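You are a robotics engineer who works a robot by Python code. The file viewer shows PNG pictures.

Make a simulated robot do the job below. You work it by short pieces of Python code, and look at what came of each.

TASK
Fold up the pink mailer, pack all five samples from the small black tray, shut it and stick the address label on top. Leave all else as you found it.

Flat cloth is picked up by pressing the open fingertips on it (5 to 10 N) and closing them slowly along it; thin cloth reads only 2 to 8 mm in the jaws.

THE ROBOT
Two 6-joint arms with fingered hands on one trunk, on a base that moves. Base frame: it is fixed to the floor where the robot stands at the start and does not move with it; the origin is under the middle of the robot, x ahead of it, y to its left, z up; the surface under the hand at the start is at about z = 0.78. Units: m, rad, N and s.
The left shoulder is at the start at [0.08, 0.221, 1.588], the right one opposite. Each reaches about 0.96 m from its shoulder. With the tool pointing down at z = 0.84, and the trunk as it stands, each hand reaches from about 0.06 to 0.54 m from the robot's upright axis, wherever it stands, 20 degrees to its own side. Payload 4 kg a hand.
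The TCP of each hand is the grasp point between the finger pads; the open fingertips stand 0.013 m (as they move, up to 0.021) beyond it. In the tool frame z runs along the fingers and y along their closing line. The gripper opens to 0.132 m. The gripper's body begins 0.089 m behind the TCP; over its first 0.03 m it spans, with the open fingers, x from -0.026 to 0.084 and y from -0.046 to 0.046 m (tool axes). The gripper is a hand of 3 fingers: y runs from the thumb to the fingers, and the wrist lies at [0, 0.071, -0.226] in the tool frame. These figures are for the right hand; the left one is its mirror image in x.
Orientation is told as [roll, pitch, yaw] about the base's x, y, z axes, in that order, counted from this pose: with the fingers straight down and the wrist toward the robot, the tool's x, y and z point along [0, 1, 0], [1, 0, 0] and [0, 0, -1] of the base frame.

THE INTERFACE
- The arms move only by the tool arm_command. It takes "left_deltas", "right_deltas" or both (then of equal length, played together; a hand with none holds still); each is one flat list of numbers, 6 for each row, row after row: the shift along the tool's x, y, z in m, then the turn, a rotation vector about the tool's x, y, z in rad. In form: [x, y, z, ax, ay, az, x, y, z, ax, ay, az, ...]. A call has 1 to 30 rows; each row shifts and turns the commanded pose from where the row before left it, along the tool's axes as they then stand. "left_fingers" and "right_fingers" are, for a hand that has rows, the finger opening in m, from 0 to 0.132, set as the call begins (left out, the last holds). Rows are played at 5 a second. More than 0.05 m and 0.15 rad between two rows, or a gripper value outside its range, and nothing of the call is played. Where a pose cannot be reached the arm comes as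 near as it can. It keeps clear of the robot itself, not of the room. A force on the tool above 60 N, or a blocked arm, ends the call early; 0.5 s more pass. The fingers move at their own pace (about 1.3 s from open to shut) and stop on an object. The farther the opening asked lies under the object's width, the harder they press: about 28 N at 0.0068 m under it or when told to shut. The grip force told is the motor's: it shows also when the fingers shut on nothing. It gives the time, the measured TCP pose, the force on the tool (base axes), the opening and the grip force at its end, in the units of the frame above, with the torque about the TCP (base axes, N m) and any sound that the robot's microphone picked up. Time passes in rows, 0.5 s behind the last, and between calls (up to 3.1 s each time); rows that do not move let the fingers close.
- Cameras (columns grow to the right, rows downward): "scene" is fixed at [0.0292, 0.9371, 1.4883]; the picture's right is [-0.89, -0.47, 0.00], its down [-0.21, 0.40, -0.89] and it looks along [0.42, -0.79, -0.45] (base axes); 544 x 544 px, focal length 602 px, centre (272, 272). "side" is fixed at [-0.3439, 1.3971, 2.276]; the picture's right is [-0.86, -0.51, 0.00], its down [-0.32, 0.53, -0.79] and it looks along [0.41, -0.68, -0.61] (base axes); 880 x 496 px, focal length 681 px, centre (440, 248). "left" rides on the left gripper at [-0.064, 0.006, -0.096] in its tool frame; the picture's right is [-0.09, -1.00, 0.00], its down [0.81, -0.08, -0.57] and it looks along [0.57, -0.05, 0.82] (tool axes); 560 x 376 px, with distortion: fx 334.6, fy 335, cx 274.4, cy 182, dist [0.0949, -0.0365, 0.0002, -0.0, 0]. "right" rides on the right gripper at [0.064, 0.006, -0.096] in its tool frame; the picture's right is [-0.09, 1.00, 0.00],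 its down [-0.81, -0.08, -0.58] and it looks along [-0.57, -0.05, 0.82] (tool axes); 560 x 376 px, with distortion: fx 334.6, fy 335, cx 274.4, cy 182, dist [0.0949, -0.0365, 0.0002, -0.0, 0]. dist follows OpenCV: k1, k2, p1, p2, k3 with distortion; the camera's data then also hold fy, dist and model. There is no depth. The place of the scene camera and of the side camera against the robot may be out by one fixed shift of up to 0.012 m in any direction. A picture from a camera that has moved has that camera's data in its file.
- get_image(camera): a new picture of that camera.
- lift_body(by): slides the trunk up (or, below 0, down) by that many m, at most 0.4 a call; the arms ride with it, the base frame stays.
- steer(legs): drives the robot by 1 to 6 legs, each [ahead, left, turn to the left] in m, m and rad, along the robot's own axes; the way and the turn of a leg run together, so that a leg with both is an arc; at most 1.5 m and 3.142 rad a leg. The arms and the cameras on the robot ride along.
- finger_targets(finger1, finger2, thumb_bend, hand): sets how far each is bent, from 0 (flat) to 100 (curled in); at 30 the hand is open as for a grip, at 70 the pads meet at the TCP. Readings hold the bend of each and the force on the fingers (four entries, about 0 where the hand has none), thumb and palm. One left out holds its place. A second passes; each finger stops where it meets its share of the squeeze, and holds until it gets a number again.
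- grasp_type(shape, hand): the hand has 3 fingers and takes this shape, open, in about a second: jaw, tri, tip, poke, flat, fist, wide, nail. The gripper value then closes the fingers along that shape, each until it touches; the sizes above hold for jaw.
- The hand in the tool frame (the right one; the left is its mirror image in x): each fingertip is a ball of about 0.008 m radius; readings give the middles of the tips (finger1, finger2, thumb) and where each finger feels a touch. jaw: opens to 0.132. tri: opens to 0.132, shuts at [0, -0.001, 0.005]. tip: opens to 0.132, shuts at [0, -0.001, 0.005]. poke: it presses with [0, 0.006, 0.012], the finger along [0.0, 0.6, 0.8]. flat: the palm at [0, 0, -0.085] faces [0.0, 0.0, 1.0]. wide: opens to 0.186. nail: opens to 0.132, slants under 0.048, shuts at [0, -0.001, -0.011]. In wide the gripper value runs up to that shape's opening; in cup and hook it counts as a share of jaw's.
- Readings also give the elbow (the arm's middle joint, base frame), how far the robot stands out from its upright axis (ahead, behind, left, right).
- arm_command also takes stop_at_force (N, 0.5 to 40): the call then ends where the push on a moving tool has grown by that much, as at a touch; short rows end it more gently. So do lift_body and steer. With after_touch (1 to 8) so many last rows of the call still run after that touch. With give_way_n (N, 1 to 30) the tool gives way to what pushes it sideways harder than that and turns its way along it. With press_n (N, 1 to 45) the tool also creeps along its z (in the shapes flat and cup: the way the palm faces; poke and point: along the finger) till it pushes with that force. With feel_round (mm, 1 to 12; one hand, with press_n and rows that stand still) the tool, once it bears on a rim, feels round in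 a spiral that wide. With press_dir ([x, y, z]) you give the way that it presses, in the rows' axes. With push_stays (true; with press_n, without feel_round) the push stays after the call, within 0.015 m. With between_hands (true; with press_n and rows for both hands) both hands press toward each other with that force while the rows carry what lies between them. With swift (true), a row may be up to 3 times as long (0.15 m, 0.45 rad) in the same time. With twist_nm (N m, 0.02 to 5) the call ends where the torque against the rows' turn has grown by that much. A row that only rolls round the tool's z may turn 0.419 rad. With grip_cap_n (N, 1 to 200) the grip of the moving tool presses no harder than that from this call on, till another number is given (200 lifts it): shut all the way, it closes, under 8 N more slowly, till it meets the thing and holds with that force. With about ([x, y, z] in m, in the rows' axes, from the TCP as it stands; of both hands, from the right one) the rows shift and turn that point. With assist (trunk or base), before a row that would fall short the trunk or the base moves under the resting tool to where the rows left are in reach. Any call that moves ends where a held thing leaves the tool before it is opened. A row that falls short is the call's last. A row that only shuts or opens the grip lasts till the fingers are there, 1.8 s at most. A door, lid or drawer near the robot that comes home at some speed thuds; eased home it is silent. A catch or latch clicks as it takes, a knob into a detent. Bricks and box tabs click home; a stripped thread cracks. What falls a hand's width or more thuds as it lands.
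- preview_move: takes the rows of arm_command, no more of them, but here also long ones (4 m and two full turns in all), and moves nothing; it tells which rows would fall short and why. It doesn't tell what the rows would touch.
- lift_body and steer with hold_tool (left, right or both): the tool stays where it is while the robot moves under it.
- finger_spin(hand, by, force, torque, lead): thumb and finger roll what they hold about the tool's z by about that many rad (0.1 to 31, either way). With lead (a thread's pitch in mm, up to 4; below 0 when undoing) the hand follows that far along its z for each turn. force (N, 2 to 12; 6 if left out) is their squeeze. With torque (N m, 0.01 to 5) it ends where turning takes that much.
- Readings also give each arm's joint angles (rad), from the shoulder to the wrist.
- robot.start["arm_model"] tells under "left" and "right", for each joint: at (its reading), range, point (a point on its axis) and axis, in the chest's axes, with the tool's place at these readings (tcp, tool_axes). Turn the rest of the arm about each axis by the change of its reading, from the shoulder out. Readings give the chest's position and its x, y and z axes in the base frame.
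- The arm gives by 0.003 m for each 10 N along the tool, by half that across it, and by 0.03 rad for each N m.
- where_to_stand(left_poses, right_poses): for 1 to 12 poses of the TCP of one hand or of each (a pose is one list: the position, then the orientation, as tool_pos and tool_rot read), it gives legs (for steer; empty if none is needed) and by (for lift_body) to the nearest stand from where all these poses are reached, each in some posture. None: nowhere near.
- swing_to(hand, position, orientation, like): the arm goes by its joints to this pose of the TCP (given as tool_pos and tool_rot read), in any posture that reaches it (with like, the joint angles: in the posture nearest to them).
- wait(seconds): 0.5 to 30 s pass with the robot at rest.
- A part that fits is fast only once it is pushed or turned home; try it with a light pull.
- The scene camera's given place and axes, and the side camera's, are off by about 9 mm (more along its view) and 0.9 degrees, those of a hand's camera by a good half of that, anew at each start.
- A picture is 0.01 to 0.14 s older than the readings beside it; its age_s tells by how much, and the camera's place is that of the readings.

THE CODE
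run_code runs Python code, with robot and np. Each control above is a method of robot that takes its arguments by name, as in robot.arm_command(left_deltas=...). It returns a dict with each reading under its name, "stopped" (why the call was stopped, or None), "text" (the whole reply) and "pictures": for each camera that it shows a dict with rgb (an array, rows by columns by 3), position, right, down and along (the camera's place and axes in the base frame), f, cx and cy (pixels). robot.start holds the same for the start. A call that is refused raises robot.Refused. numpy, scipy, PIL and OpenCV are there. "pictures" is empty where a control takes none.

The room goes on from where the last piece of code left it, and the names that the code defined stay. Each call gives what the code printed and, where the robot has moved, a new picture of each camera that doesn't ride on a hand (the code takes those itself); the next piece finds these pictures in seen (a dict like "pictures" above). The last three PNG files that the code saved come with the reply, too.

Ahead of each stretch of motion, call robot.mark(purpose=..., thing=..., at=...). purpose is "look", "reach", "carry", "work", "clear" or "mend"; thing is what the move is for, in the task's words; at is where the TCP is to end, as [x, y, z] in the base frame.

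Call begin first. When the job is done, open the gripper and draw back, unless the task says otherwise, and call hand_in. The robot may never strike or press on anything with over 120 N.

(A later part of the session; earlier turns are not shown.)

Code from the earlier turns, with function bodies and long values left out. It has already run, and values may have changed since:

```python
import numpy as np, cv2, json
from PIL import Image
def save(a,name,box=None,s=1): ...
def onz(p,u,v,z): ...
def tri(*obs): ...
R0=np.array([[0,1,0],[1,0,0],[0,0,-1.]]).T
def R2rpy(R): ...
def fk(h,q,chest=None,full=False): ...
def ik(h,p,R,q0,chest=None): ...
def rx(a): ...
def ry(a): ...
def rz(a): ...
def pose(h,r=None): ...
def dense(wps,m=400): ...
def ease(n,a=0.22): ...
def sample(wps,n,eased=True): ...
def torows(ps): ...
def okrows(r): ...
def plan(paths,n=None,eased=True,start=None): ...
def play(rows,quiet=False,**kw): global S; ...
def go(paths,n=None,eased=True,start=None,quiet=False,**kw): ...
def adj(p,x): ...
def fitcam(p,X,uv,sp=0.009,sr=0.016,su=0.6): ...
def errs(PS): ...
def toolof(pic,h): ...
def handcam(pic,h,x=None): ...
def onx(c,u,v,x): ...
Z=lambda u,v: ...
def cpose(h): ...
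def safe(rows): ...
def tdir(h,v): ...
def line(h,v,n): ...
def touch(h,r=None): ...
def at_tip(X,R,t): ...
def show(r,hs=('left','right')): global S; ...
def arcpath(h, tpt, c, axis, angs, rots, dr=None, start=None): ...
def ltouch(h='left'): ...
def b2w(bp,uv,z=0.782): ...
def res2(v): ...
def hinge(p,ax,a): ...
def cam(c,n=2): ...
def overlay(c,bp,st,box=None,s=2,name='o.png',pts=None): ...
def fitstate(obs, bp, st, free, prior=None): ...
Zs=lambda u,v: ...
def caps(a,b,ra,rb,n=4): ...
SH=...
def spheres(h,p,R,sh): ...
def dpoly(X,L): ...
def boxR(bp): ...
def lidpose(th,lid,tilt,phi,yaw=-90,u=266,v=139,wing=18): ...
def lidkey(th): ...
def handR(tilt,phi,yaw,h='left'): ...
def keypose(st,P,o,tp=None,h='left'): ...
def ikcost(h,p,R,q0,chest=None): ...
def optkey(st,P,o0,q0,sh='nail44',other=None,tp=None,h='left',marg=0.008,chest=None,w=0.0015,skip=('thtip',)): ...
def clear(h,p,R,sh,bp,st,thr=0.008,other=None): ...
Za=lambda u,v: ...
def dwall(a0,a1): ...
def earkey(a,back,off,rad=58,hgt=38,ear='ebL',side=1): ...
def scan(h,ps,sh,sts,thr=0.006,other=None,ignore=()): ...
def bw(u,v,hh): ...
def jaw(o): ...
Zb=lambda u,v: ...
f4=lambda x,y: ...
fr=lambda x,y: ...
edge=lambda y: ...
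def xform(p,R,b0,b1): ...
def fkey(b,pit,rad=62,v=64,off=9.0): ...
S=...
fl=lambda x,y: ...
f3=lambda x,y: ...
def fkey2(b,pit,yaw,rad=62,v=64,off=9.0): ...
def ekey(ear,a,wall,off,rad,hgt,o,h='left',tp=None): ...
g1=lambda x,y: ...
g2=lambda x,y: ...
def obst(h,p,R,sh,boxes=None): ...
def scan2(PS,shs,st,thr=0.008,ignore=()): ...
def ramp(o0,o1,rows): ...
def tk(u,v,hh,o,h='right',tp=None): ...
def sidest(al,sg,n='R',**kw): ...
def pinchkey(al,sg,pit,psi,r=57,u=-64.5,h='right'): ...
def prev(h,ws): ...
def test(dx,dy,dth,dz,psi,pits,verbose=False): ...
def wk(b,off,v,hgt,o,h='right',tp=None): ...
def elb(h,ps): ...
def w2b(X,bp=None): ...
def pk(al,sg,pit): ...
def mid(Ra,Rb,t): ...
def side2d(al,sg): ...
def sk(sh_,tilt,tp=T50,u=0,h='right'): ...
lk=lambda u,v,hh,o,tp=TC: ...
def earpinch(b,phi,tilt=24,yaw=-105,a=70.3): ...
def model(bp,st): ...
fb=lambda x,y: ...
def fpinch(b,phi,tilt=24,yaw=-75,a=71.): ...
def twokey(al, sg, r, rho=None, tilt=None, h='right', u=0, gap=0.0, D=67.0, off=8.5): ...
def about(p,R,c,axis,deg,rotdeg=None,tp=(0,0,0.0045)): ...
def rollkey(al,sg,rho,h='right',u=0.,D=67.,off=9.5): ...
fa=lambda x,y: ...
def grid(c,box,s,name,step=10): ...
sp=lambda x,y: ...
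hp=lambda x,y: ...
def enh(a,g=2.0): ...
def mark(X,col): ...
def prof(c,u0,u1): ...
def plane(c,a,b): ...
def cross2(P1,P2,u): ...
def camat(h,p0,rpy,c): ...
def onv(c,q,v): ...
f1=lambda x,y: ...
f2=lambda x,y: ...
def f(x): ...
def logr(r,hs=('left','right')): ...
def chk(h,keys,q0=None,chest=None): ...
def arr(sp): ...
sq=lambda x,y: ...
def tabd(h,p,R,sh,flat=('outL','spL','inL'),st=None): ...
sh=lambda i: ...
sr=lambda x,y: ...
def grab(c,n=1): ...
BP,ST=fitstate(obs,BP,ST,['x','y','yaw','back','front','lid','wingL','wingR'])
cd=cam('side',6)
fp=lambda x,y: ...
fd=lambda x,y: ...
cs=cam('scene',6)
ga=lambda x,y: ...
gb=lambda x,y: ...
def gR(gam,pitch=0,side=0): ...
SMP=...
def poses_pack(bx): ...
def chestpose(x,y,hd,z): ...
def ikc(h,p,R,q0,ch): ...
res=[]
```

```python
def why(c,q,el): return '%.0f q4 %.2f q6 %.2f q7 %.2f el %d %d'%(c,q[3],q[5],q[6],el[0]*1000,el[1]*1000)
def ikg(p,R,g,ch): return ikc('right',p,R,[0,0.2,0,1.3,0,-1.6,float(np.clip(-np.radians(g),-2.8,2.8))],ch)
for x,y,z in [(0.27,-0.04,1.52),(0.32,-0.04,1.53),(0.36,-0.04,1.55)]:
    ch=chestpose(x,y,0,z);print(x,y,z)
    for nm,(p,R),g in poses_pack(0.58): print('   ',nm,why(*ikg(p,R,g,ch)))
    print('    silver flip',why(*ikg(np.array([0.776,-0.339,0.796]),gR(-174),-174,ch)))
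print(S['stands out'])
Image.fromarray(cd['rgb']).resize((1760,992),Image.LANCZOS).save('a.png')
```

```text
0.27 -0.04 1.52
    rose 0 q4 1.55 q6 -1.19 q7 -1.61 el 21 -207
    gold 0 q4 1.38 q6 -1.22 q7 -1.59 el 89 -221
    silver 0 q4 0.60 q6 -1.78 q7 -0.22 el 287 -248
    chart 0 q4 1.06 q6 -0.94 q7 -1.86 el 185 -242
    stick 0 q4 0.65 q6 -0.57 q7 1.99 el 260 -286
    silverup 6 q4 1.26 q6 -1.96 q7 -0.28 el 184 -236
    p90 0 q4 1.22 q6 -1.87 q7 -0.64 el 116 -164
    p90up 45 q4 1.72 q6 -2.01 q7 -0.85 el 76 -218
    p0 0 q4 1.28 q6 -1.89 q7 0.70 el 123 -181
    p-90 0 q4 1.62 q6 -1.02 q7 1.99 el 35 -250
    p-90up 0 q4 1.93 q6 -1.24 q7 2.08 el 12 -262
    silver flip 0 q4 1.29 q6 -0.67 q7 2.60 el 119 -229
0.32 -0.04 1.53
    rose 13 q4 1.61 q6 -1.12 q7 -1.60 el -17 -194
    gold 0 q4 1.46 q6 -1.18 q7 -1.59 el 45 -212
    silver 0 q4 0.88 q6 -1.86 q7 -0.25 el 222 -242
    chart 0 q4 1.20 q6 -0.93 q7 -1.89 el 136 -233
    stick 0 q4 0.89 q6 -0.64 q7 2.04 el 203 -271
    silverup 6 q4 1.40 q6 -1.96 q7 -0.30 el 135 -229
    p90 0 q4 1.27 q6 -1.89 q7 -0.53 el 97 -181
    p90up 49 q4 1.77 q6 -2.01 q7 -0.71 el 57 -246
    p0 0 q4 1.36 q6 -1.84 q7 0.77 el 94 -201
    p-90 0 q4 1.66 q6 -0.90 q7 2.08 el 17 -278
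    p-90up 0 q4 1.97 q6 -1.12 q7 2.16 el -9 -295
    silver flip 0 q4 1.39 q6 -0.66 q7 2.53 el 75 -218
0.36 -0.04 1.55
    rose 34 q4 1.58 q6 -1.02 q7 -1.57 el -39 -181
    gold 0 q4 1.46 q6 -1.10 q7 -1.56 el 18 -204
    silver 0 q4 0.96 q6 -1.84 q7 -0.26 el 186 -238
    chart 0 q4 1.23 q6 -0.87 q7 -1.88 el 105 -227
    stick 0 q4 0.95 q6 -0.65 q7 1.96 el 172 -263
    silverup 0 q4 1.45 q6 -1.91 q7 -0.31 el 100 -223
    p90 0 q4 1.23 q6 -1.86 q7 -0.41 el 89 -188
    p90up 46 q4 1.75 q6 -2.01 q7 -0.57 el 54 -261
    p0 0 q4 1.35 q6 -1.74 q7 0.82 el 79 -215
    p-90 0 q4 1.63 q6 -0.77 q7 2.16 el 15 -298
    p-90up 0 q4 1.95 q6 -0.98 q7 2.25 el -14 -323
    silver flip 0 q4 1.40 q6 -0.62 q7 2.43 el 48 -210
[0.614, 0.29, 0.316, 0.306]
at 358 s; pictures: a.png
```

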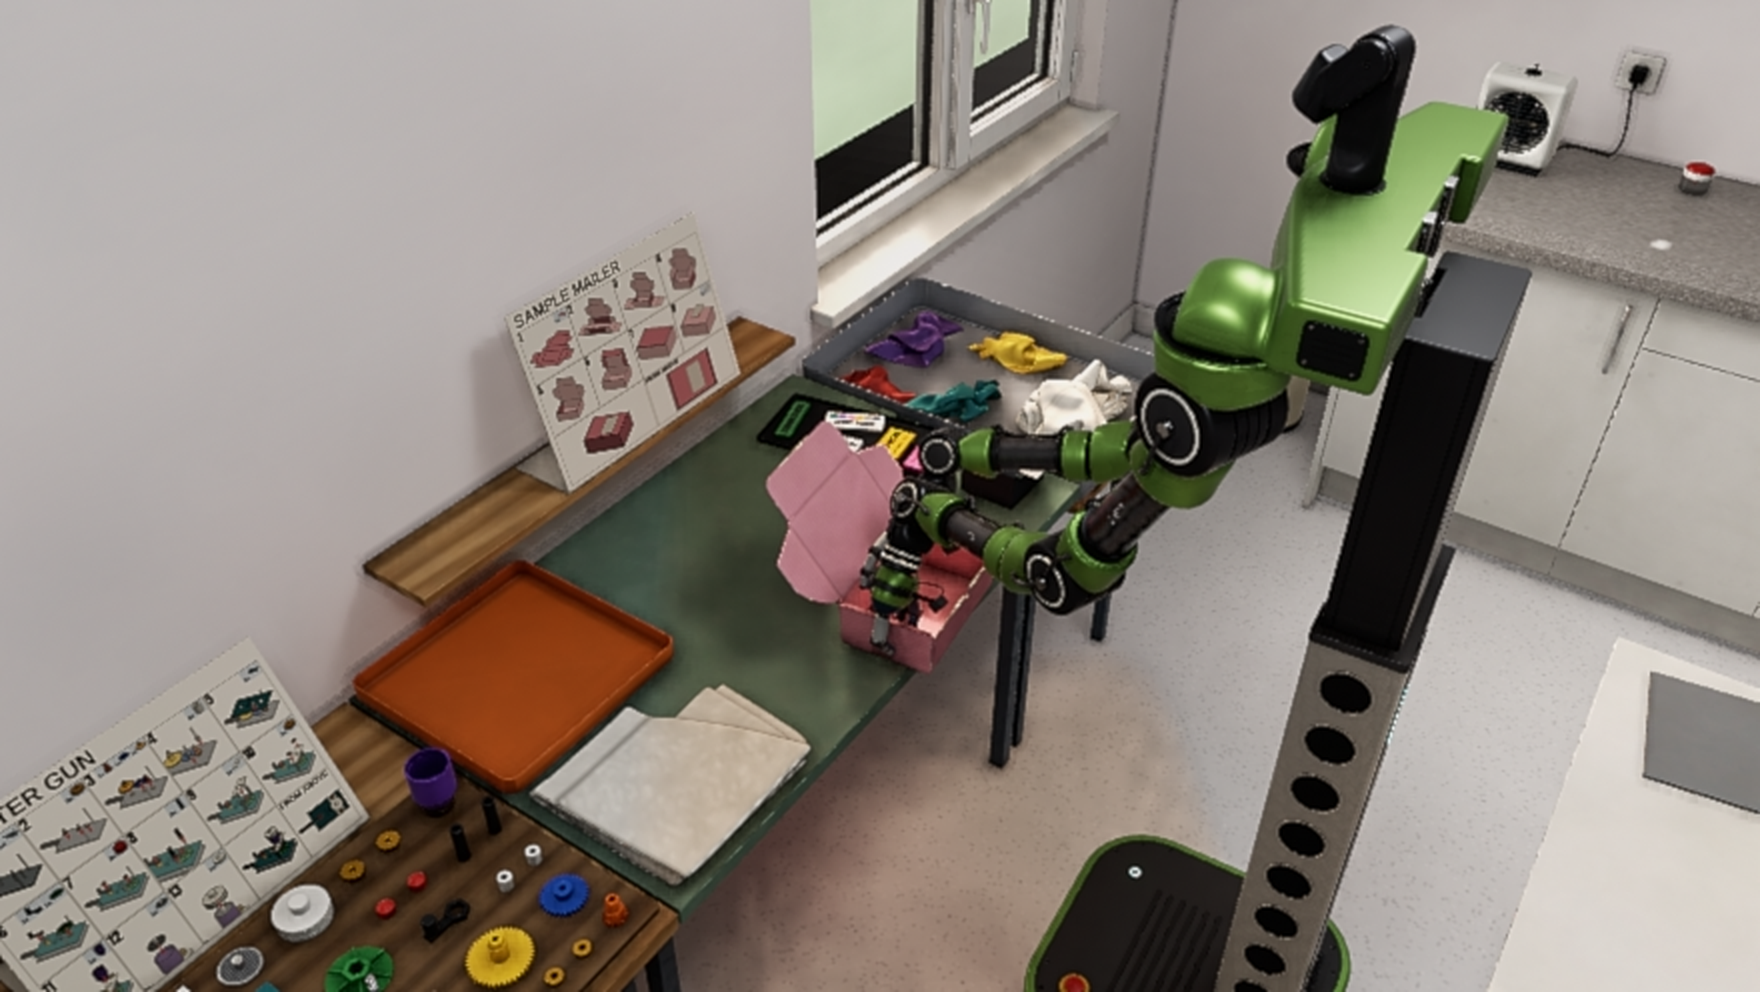

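```python
print('leg right',np.round(onz(cd,500,382,0.0),3),'scene',np.round(onz(cs,362,487,0.0),3),'base corner',[np.round(onz(cd,*q,0.27),3).tolist() for q in [(560,420),(515,480),(660,455)]])
print(robot.start['stands out'])
pR,RR=pose('right');pL,RL=pose('left')
kRt=(np.array([0.185,-0.325,0.925]),gR(94,8,0))
wa=(bw(25,10,135),mid(RR,kRt[1],0.15));wb=(np.array([0.33,-0.17,0.945]),mid(RR,kRt[1],0.6))
gL=(pL+[0,0.002,0.001],rz(4)@RL)
PS,rows=plan({'right':[wa,wb,kRt],'left':[gL]},n=16);print(len(rows['right']))
scan2(PS,{'left':'jaw0','right':'jaw0'},ST,thr=0.010,ignore=('inL','outL','spL','ebL','efL'));print(safe(rows))
ch=chestpose(0.27,-0.04,0,1.52)
print(why(*ikg(kRt[0]+[0.40,-0.037,0.03],kRt[1],94,ch)))
for P_,o in [((0.60,0.30,1.0),(25,15,-70)),((0.62,0.30,0.98),(30,20,-60)),((0.63,0.28,0.98),(35,10,-45))]:
    print(P_,o,why(*ikc('left',np.array(P_),handR(*o,'left'),[0,0,0,1.6,0,-1.3,-1.3],ch)))
```

```text
leg right [ 0.432 -0.438  0.   ] scene [ 0.432 -0.438 -0.   ] base corner [[0.071, -0.169, 0.27], [0.105, 0.138, 0.27], [-0.285, -0.206, 0.27]]
[0.701, 0.29, 0.315, 0.539]
16
  near: {('r', 'f1', 'other'): (9.5, 0), ('r', 'f1tip', 'other'): (16.3, 1), ('l', 'wrist', 'other'): (19.9, 0), ('l', 'palm', 'other'): (9.5, 0), ('l', 'f2', 'other'): (13.7, 0)}
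True
61 q4 2.19 q6 -1.42 q7 -1.73 el -65 -197
(0.6, 0.3, 1.0) (25, 15, -70) 16 q4 2.29 q6 -1.56 q7 -1.76 el -21 156
(0.62, 0.3, 0.98) (30, 20, -60) 27 q4 2.22 q6 -1.42 q7 -1.56 el -31 149
(0.63, 0.28, 0.98) (35, 10, -45) 13 q4 2.20 q6 -1.67 q7 -1.28 el -17 167
at 360 s; pictures: scene, side
```

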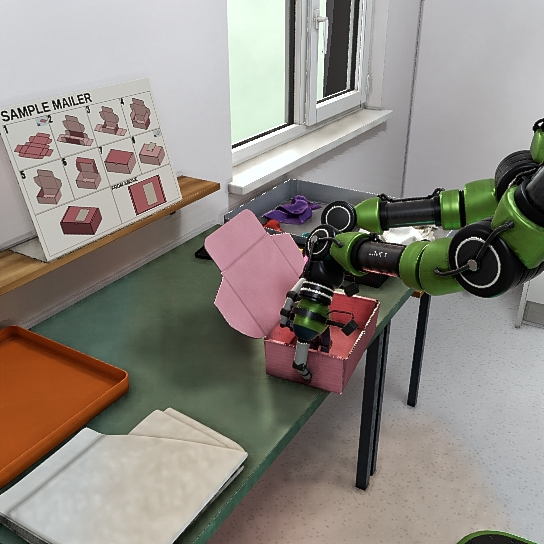

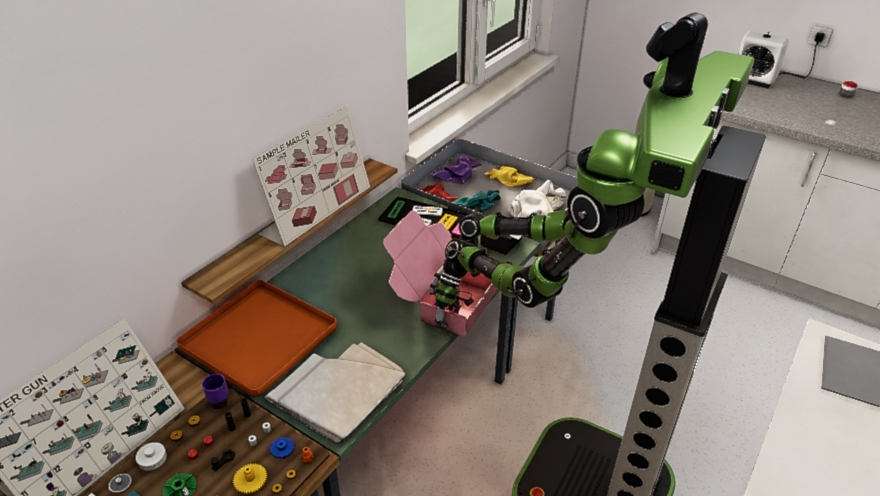

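```python
sh_=np.array([-0.40,0.037,-0.03])
kRt=(np.array([0.215,-0.335,0.915]),gR(94,3,0))
def pv(h,ws): return prev(h,ws).split('\n')[0][:260]
W=lambda x,y,z,*o:(np.array([x,y,z])+sh_,gR(*o))
pre=[wa,wb,kRt]
print(pv('right',pre+[W(0.6137,-0.386,0.796,94),W(0.60,-0.37,0.87,94),W(0.56,-0.20,0.90,92,5,15),W(0.58,-0.06,0.89,90,5,12),W(0.61,-0.03,0.796,90)]))
print(pv('right',pre+[W(0.70,-0.36,0.88,50,10),W(0.776,-0.339,0.796,6),W(0.74,-0.34,0.85,6,12),W(0.58,-0.25,0.90,3,12,10),W(0.57,-0.06,0.89,0,12,10),W(0.58,-0.03,0.81,0)]))
print(pv('right',pre+[W(0.70,-0.36,0.88,20,15),W(0.75,-0.38,0.87,-80,10),W(0.82,-0.39,0.85,-170,12,6),W(0.897,-0.392,0.796,-170,6,6),W(0.80,-0.38,0.84,-165,10,6),W(0.60,-0.25,0.90,-120,8),W(0.57,-0.06,0.90,-90),W(0.57,-0.03,0.82,-90)]))
for P_,o in [((0.66,0.30,1.0),(25,10,-75)),((0.67,0.28,0.97),(25,5,-80))]:
    print(P_,o,why(*ikc('left',np.array(P_),handR(*o,'left'),[0,0,0,1.6,0,-1.3,-1.3],ch)),pv('left',[(pL+[0,0,0.08],RL),(np.array(P_)+sh_,handR(*o,'left'))]))
```

```text
right hand would fall short: row 8 (row 8: the arm would meet the other arm; short by 0.063 m and 0.14 rad; another posture of the arm reaches the last pose; with assist the robot looks for a place from which the rows are in reach)
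right hand would fall short: row 7, 8 (row 7: joint 5 at its end (1 is at the shoulder); short by 0.154 m and 0.157 rad; another posture of the arm reaches the last pose; with assist the robot looks for a place from which the rows are in reach)
right hand would fall short: row 5, 9, 10, 11 (row 5: joint 5 at its end (1 is at the shoulder); short by 0.045 m and 1.449 rad; another posture of the arm reaches the last pose; with assist the robot looks for a place from which the rows are in reach)
(0.66, 0.3, 1.0) (25, 10, -75) 0 q4 2.13 q6 -1.71 q7 -1.77 el 41 204 every row is in reach
(0.67, 0.28, 0.97) (25, 5, -80) 0 q4 2.01 q6 -1.72 q7 -1.79 el 57 214 every row is in reach
at 363 s; pictures: scene, side
```

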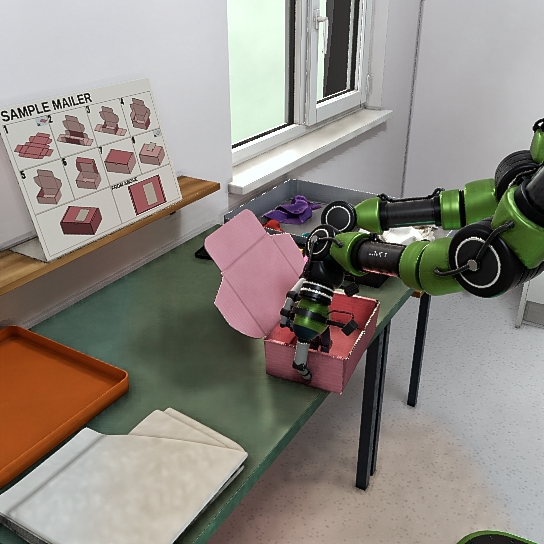

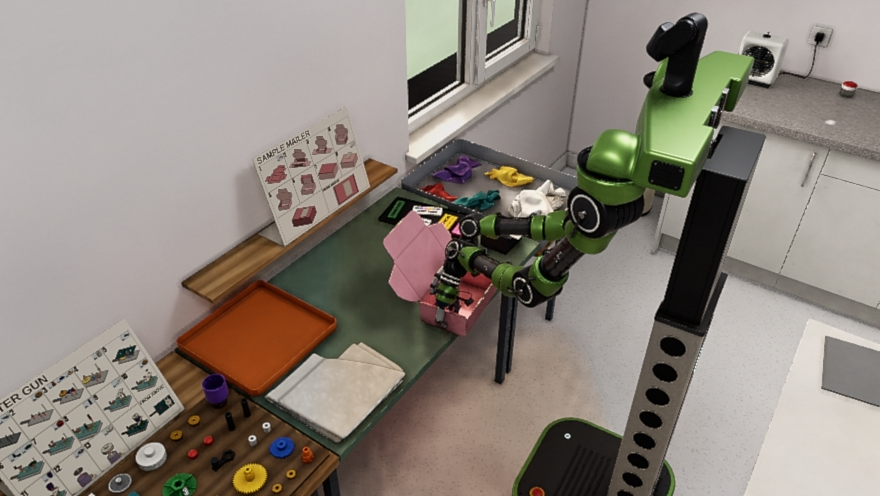

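```python
a=grab('scene',2); b=grab('side',2)
print(type(a))
save(a['rgb'],'a.png',None,2); save(b['rgb'],'b.png',None,2)
c=grab('right',1); save(c['rgb'],'c.png',None,2)
```

```text
<class 'dict'>
at 367 s; pictures: a.png, b.png, c.png
```

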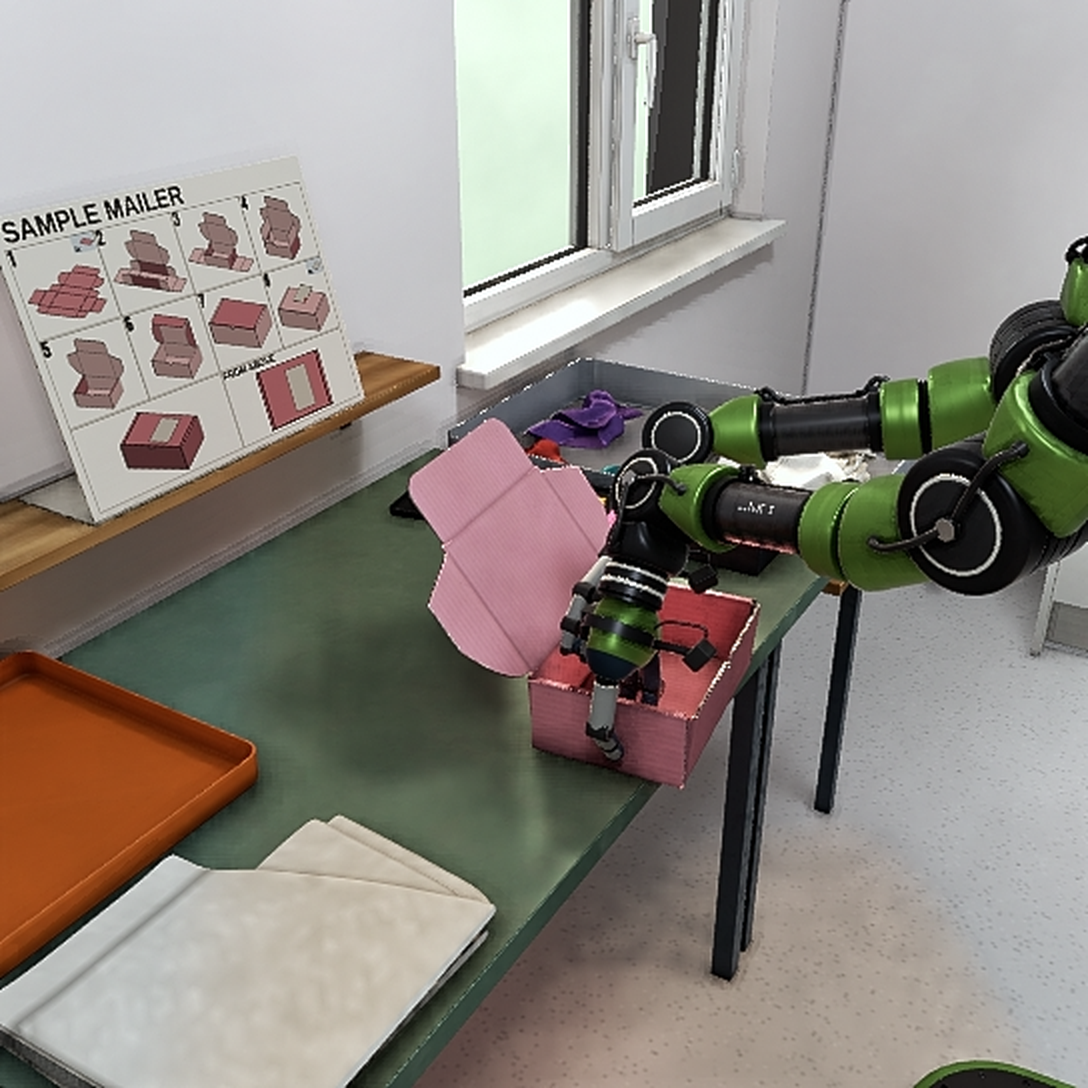

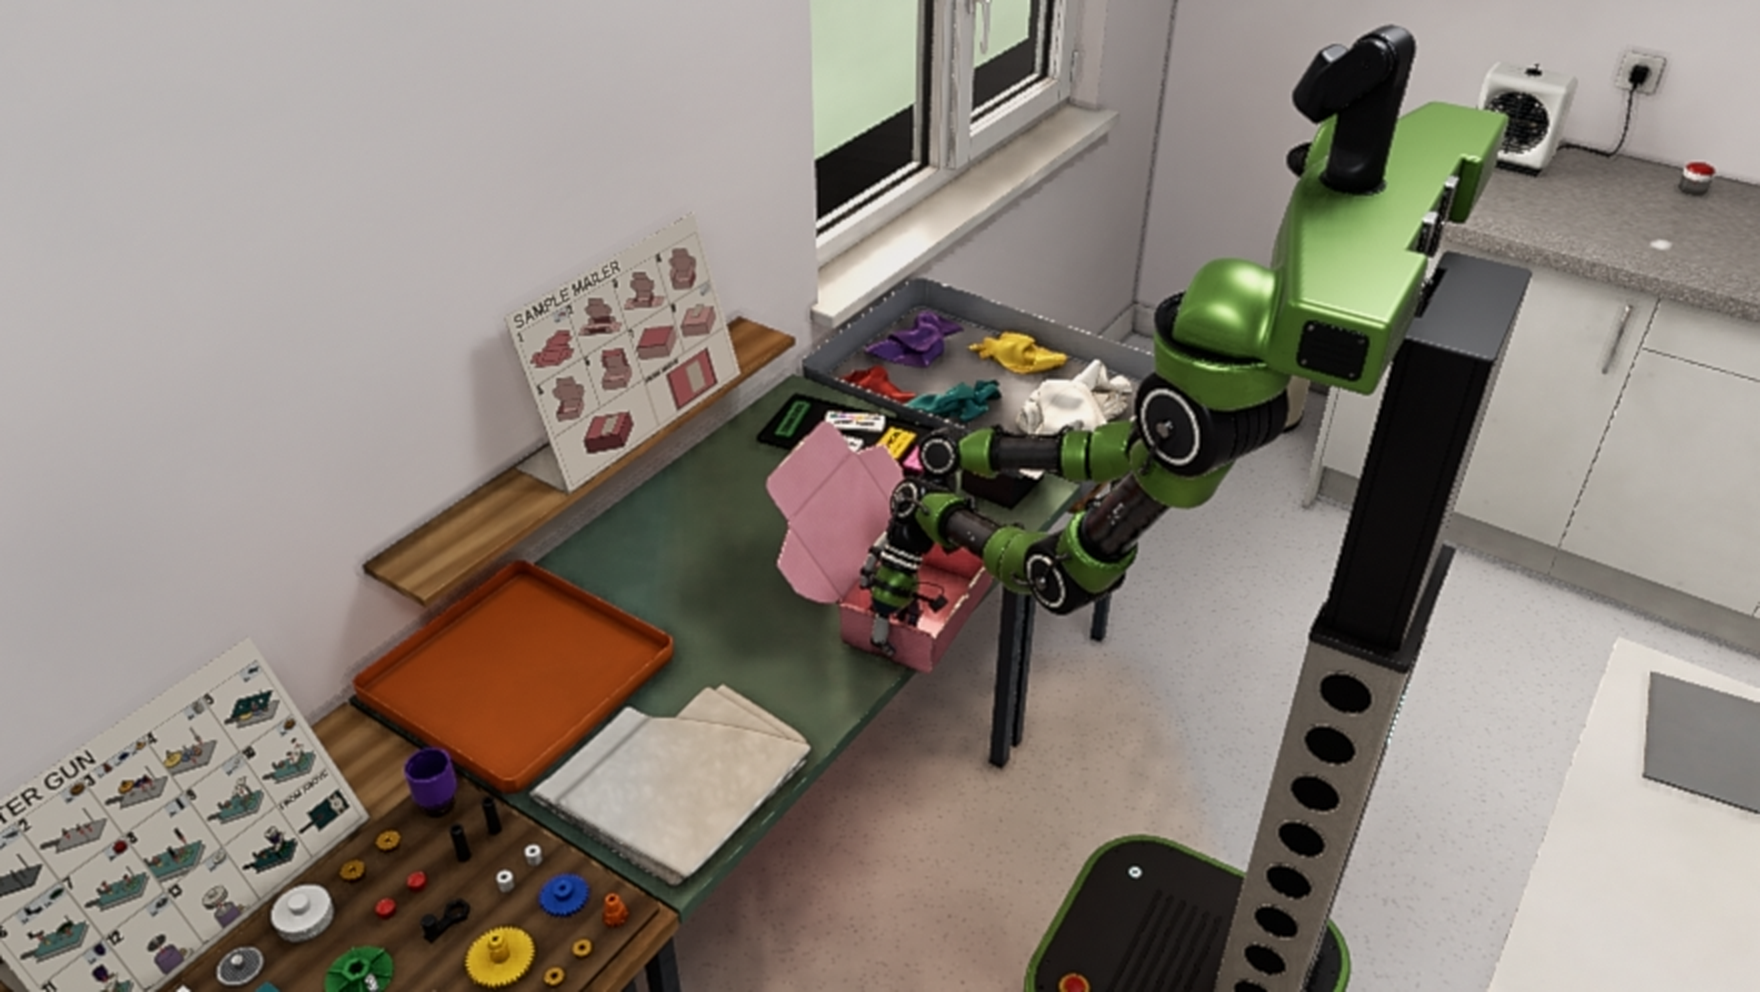

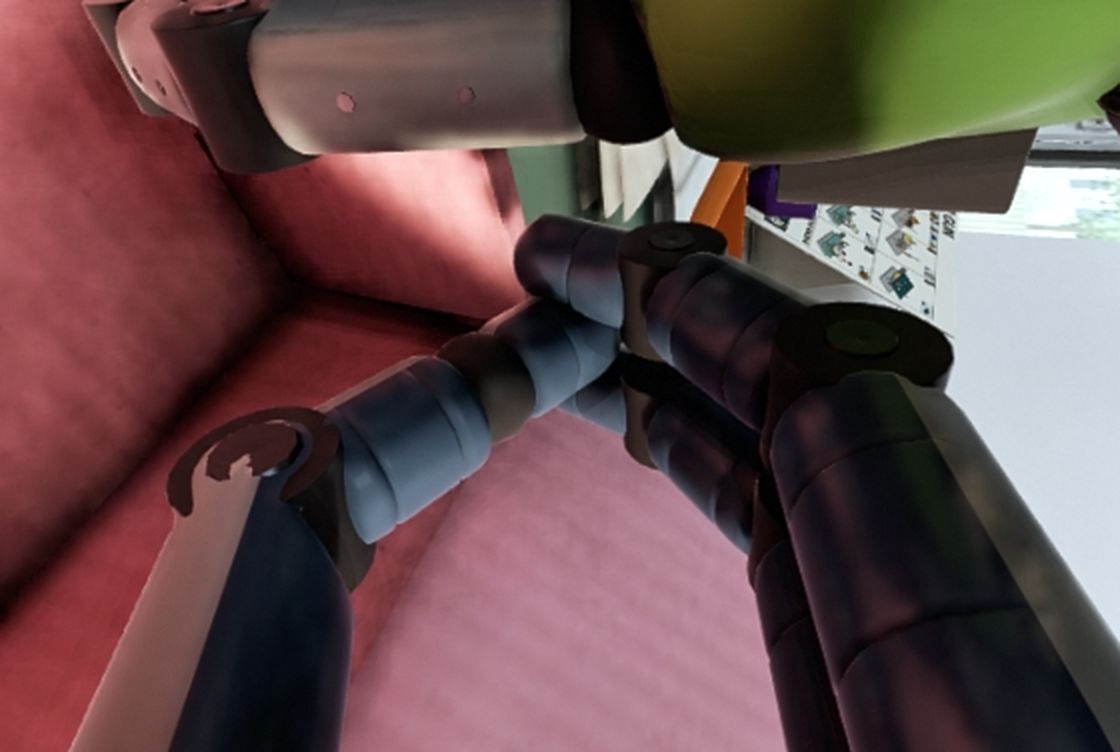

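```python
PS,rows=plan({'right':[wa,wb,kRt],'left':[gL]})
print(len(rows['right']));print(safe(rows))
scan2({'right':PS['right']},{'right':'jaw0','left':'jaw0'},ST,thr=0.012)
for i in range(0,len(PS['right']),2): print(i,np.round(PS['right'][i][0],3),np.round(np.degrees(R2rpy(PS['right'][i][1]))))
```

```text
13
True
  near: {('r', 'f1', 'other'): (9.5, 0), ('r', 'f1tip', 'other'): (16.4, 1)}
0 [0.461 0.054 0.884] [  1. -65.  80.]
2 [0.457 0.013 0.903] [ -2. -60.  82.]
4 [ 0.431 -0.06   0.926] [ -5. -49.  87.]
6 [ 0.37  -0.126  0.941] [ -7. -35.  89.]
8 [ 0.313 -0.193  0.944] [ -7. -22.  91.]
10 [ 0.263 -0.263  0.935] [ -5. -11.  92.]
12 [ 0.223 -0.323  0.919] [-3. -2. 94.]
at 369 s; pictures: scene, side
```

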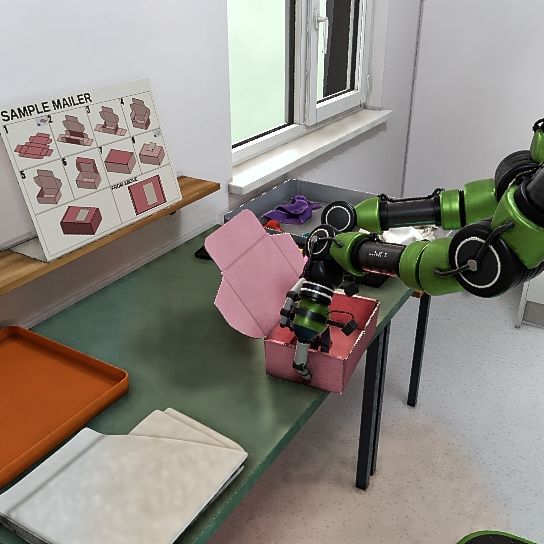

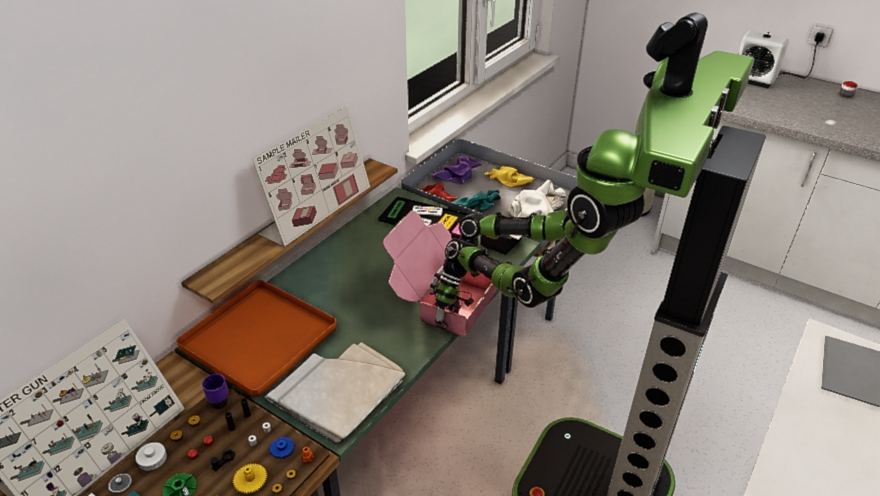

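```python
robot.mark(purpose='clear',thing='pink mailer',at=[float(x) for x in kRt[0]])
r=play(rows,left_fingers=0.002,grip_cap_n=16)
c=cam('scene',2);overlay(c,BP,ST,(180,180,420,420),4,'o.png')
```

```text
t 373.5 stopped None
right pos [0.2163, -0.3347, 0.9164] rot [-2.9  0.5 94.1] F [-0.4, -0.3, 0.3] T [-0.03, 0.01, 0.03] open 0.0 grip 16.3
    ff [0.0, 0.0, 0.0, 0.0, 0.0, 0.0] bend [72.0, 72.0, 75.0] q [0.166, -0.354, 0.0, 2.087, -0.675, -1.508, -1.82]
    tips [[0.2051, -0.3333, 0.9106], [0.2281, -0.3313, 0.9128], [0.2164, -0.3331, 0.9165]] touch None
left pos [0.4038, 0.0848, 0.8145] rot [ -0.2   0.1 -89.8] F [-0.2, -0.5, 0.0] T [-0.01, 0.01, -0.05] open 0.009 grip 15.6
    ff [7.2, 6.9, 0.0, 0.0, 13.8, 0.0] bend [68.0, 69.0, 68.0] q [-0.429, 0.375, 0.0, 0.97, -0.627, -1.663, -1.098]
    tips [[0.3912, 0.0737, 0.81], [0.4161, 0.0752, 0.8098], [0.4036, 0.0953, 0.8129]] touch [array([0.3926, 0.0788, 0.811 ]), array([0.4143, 0.0799, 0.809 ]), array([0.4042, 0.0884, 0.8119])]
  > stops so far: 1, the hardest at 66 N
at 374 s; pictures: scene, side, o.png
```

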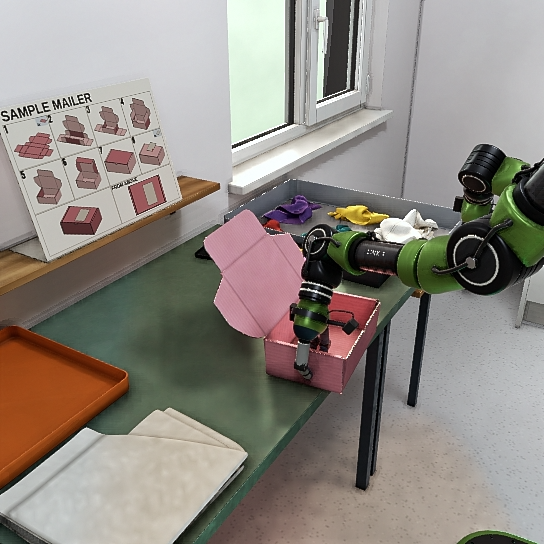

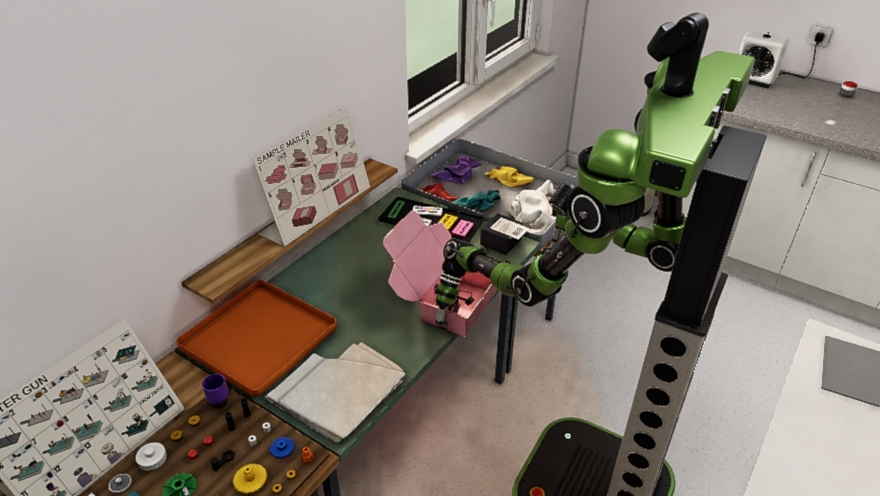

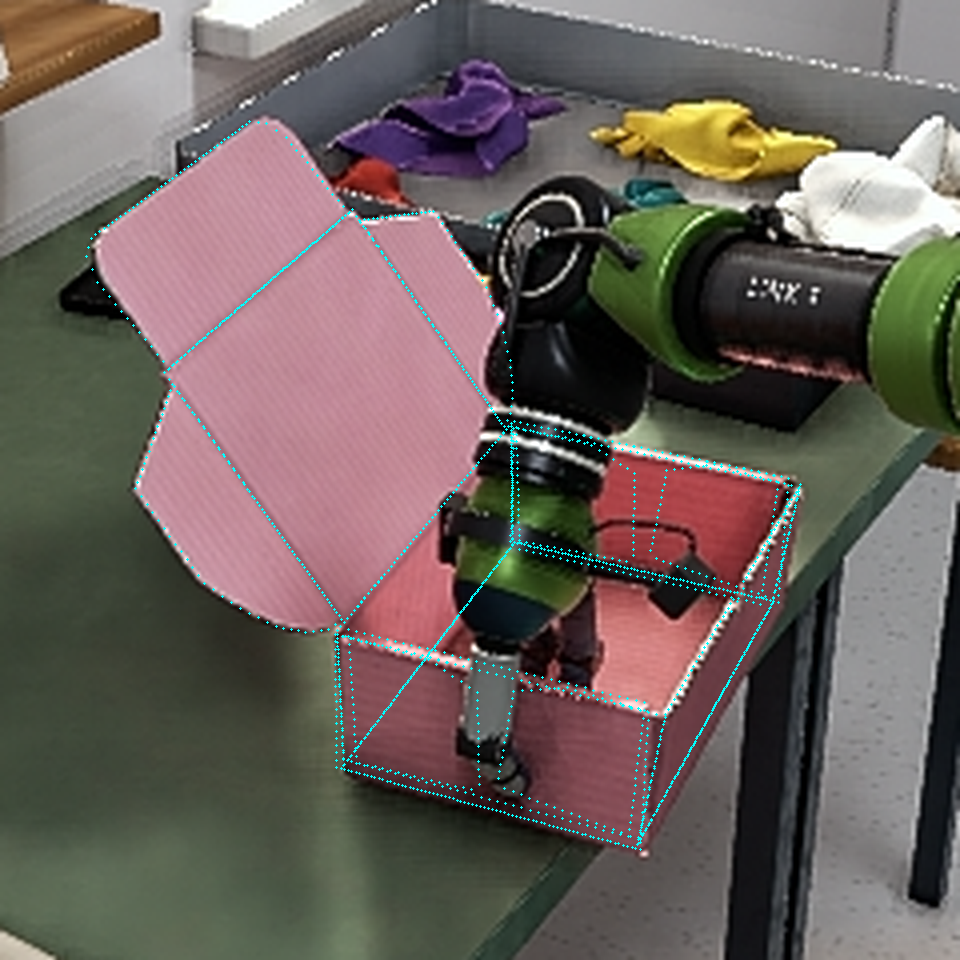

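```python
LB0=cam('right',3)
robot.mark(purpose='carry',thing='pink mailer',at=[0.554,0.085,0.8145])
r=logr(robot.steer(legs=[[0.15,0,0]]))
print(r['robot x, y, heading'],r['chest position'])
LB1=cam('right',3)
save(LB0['rgb'],'a.png',None,2);save(LB1['rgb'],'b.png',None,2)
BPo=BP.copy();BP=BP+np.array([pose('left')[0][0]-0.4038,pose('left')[0][1]-0.0848,0])
c=cam('scene',2);overlay(c,BP,ST,(120,160,360,400),4,'o.png')
```

```text
t 378.5 stopped None
left pos [0.5517, 0.0855, 0.8138] rot [  0.1  -0.1 -89.3] F [0.5, 0.1, -0.1] T [0.03, 0.0, 0.03] open 0.0091 grip 16.6
    ff [7.4, 7.1, 0.1, 0.0, 14.6, 0.1] bend [69.0, 69.0, 67.0] q [-0.431, 0.375, 0.0, 0.97, -0.625, -1.667, -1.089]
    tips [[0.5392, 0.0742, 0.8093], [0.5641, 0.0761, 0.8091], [0.5516, 0.0962, 0.8105]] touch [array([0.5395, 0.0794, 0.8096]), array([0.5621, 0.081 , 0.8097]), array([0.5515, 0.0894, 0.8106])]
right pos [0.3638, -0.333, 0.9178] rot [-2.9  0.5 94.1] F [0.5, -0.7, -0.1] T [-0.01, 0.01, 0.04] open 0.0 grip 16.3
    ff [0.1, 0.0, 0.0, 0.1, 0.0, 0.0] bend [72.0, 72.0, 75.0] q [0.166, -0.356, 0.0, 2.089, -0.675, -1.508, -1.82]
    tips [[0.3526, -0.3316, 0.912], [0.3756, -0.3296, 0.9142], [0.3636, -0.3305, 0.9189]] touch None
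  > stops so far: 1, the hardest at 66 N
[0.02, -0.0002, 0.003] [0.0216, -0.0002, 1.4891]
at 380 s; pictures: scene, side, a.png, b.png, o.png
```

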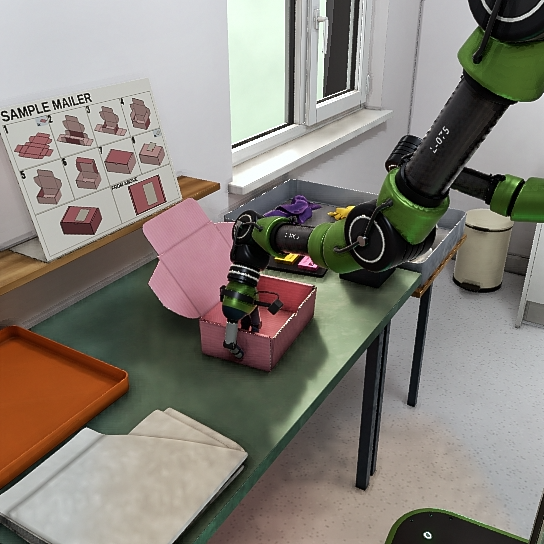

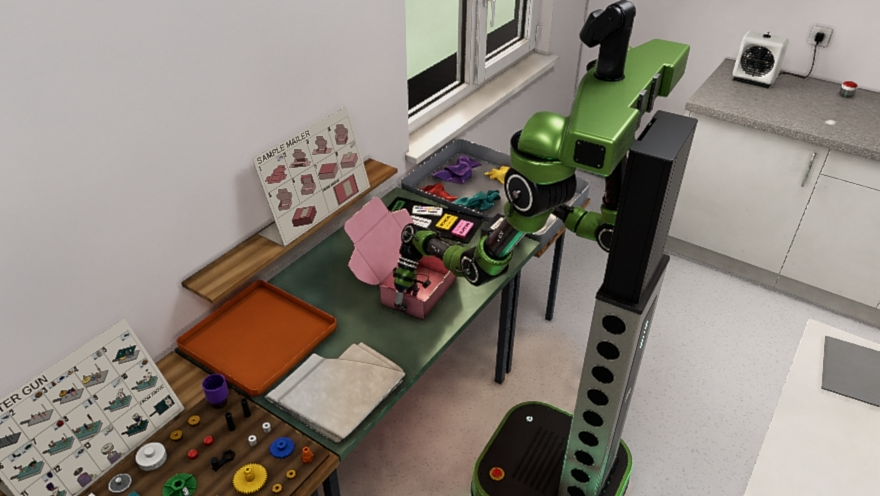

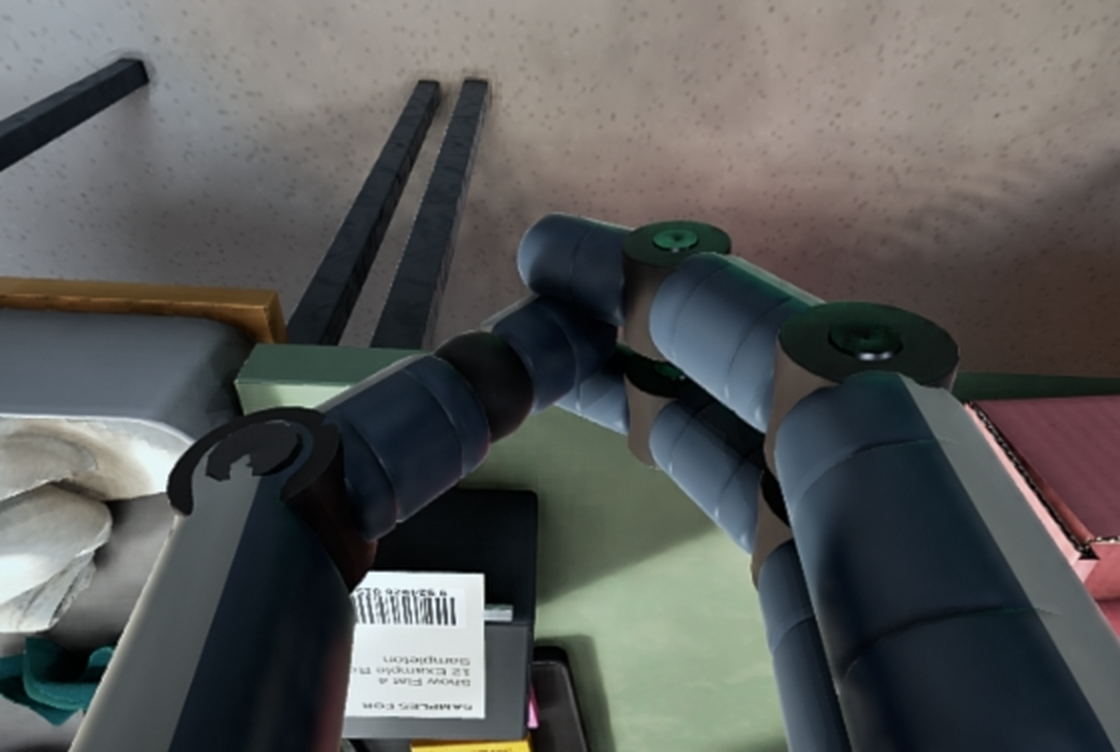

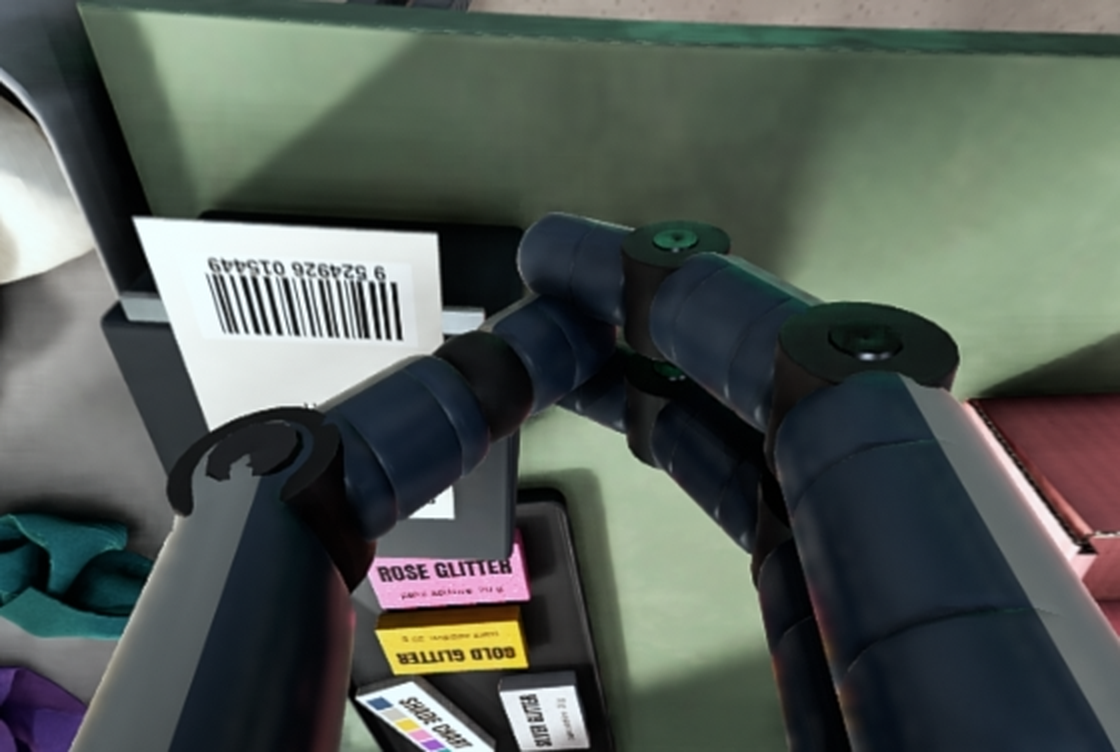

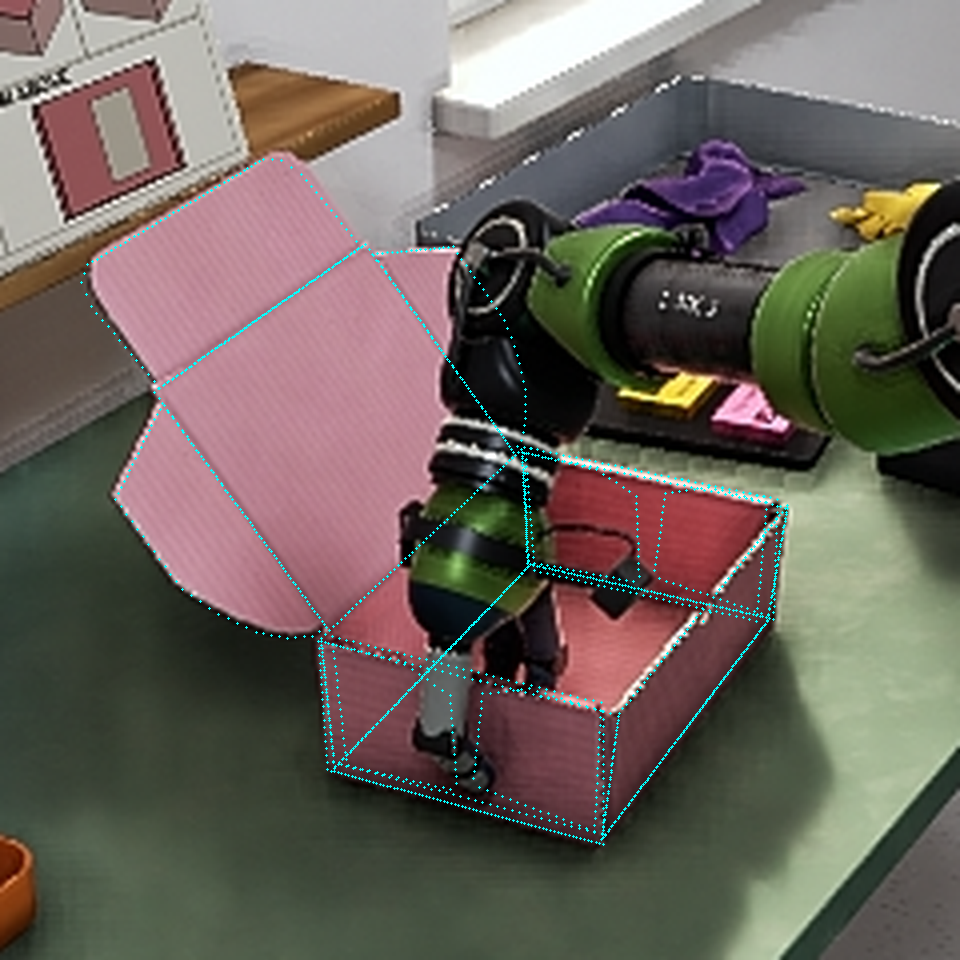

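```python
for nm,a,b in [('FL',(484,573),(438,233)),('BL',(485,717),(454,519)),('dispFL_top',(537,492),(521,229))]:
    print(nm,tri((LB0,a[0]/2-.25,a[1]/2-.25),(LB1,b[0]/2-.25,b[1]/2-.25)))
CH=chestpose(0.27,-0.04,0,1.52)
def bestt(p,g,ch,mt=25,lim=1.88):
    out=[]
    for pi in range(-10,mt+1,3):
        for si in range(-mt+1,mt+1,3):
            if np.hypot(pi,si)>mt: continue
            out.append((np.hypot(pi,si),pi,si))
    out.sort()
    for t,pi,si in out:
        c,q,el=ikg(np.array(p),gR(g,pi,si),g,ch)
        if c<1 and abs(q[5])<lim: return pi,si,why(c,q,el)
    return None
print(gR(94,0,10)[:,2])
for nm,p,g in [('rose',(0.6137,-0.386,0.797),94),('gold',(0.6845,-0.3915,0.797),94),('chart',(0.795,-0.417,0.797),113.5),('silver',(0.776,-0.339,0.797),6),('stick',(0.897,-0.392,0.797),-170),
  ('Prose',bw(35,-32,17),92),('Pgold',bw(-19,-32,17),92),('Pchart',bw(10,-48,30),92),('Psilver',bw(5,42,17),2),('Pstick',bw(5,12,30),-178),
  ('Hrose',bw(35,-32,130),92),('Hgold',bw(-19,-32,130),92),('Hsilver',bw(5,42,130),2),('Hstick',bw(5,12,130),-178)]:
    print(nm,why(*ikg(np.array(p),gR(g),g,CH)),'|',bestt(p,g,CH))
```

```text
FL (array([ 0.37927315, -0.36540292,  0.8528545 ]), [array([ 0., -0.]), array([-0.,  0.])])
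BL (array([ 0.49751701, -0.37358823,  0.8525763 ]), [array([-0.1,  0. ]), array([ 0.1, -0. ])])
dispFL_top (array([ 0.41469043, -0.34697492,  0.77918427]), [array([-0.5,  0. ]), array([ 0.6, -0. ])])
[ 0.          0.17364818 -0.98480775]
rose 0 q4 1.56 q6 -1.19 q7 -1.61 el 20 -207 | (-1, 0, '0 q4 1.55 q6 -1.21 q7 -1.62 el 24 -208')
gold 0 q4 1.39 q6 -1.22 q7 -1.60 el 88 -221 | (-1, 0, '0 q4 1.37 q6 -1.23 q7 -1.61 el 92 -221')
chart 0 q4 1.07 q6 -0.94 q7 -1.87 el 184 -242 | (-1, 0, '0 q4 1.05 q6 -0.96 q7 -1.88 el 188 -243')
silver 0 q4 0.61 q6 -1.79 q7 -0.22 el 286 -248 | (-1, 0, '0 q4 0.55 q6 -1.78 q7 -0.22 el 295 -249')
stick 0 q4 0.63 q6 -0.55 q7 2.26 el 274 -278 | (-1, 0, '0 q4 0.61 q6 -0.56 q7 2.28 el 279 -279')
Prose 0 q4 1.27 q6 -1.81 q7 -0.79 el 112 -180 | (-1, 0, '0 q4 1.26 q6 -1.81 q7 -0.80 el 114 -178')
Pgold 0 q4 1.38 q6 -1.87 q7 -0.70 el 84 -207 | (-1, 0, '0 q4 1.38 q6 -1.87 q7 -0.71 el 86 -205')
Pchart 0 q4 1.41 q6 -1.86 q7 -0.80 el 88 -205 | (-1, 0, '0 q4 1.40 q6 -1.87 q7 -0.82 el 90 -204')
Psilver 0 q4 1.16 q6 -1.83 q7 0.71 el 139 -160 | (-1, 0, '0 q4 1.14 q6 -1.84 q7 0.70 el 142 -158')
Pstick 125 q4 1.56 q6 -0.40 q7 3.00 el -9 -262 | (17, 0, '0 q4 1.50 q6 1.07 q7 1.63 el 55 -270')
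Hrose 35 q4 1.71 q6 -2.01 q7 -0.98 el 84 -210 | (5, 15, '0 q4 1.86 q6 -1.88 q7 -0.95 el 55 -237')
Hgold 45 q4 1.83 q6 -2.01 q7 -0.88 el 53 -247 | (11, 15, '0 q4 1.97 q6 -1.86 q7 -0.72 el 25 -285')
Hsilver 42 q4 1.63 q6 -2.01 q7 0.90 el 102 -193 | (17, 9, '0 q4 1.82 q6 -1.87 q7 0.78 el 66 -228')
Hstick 141 q4 1.93 q6 -0.65 q7 3.00 el -48 -272 | None
at 380 s; pictures: none, as the robot has not moved
```

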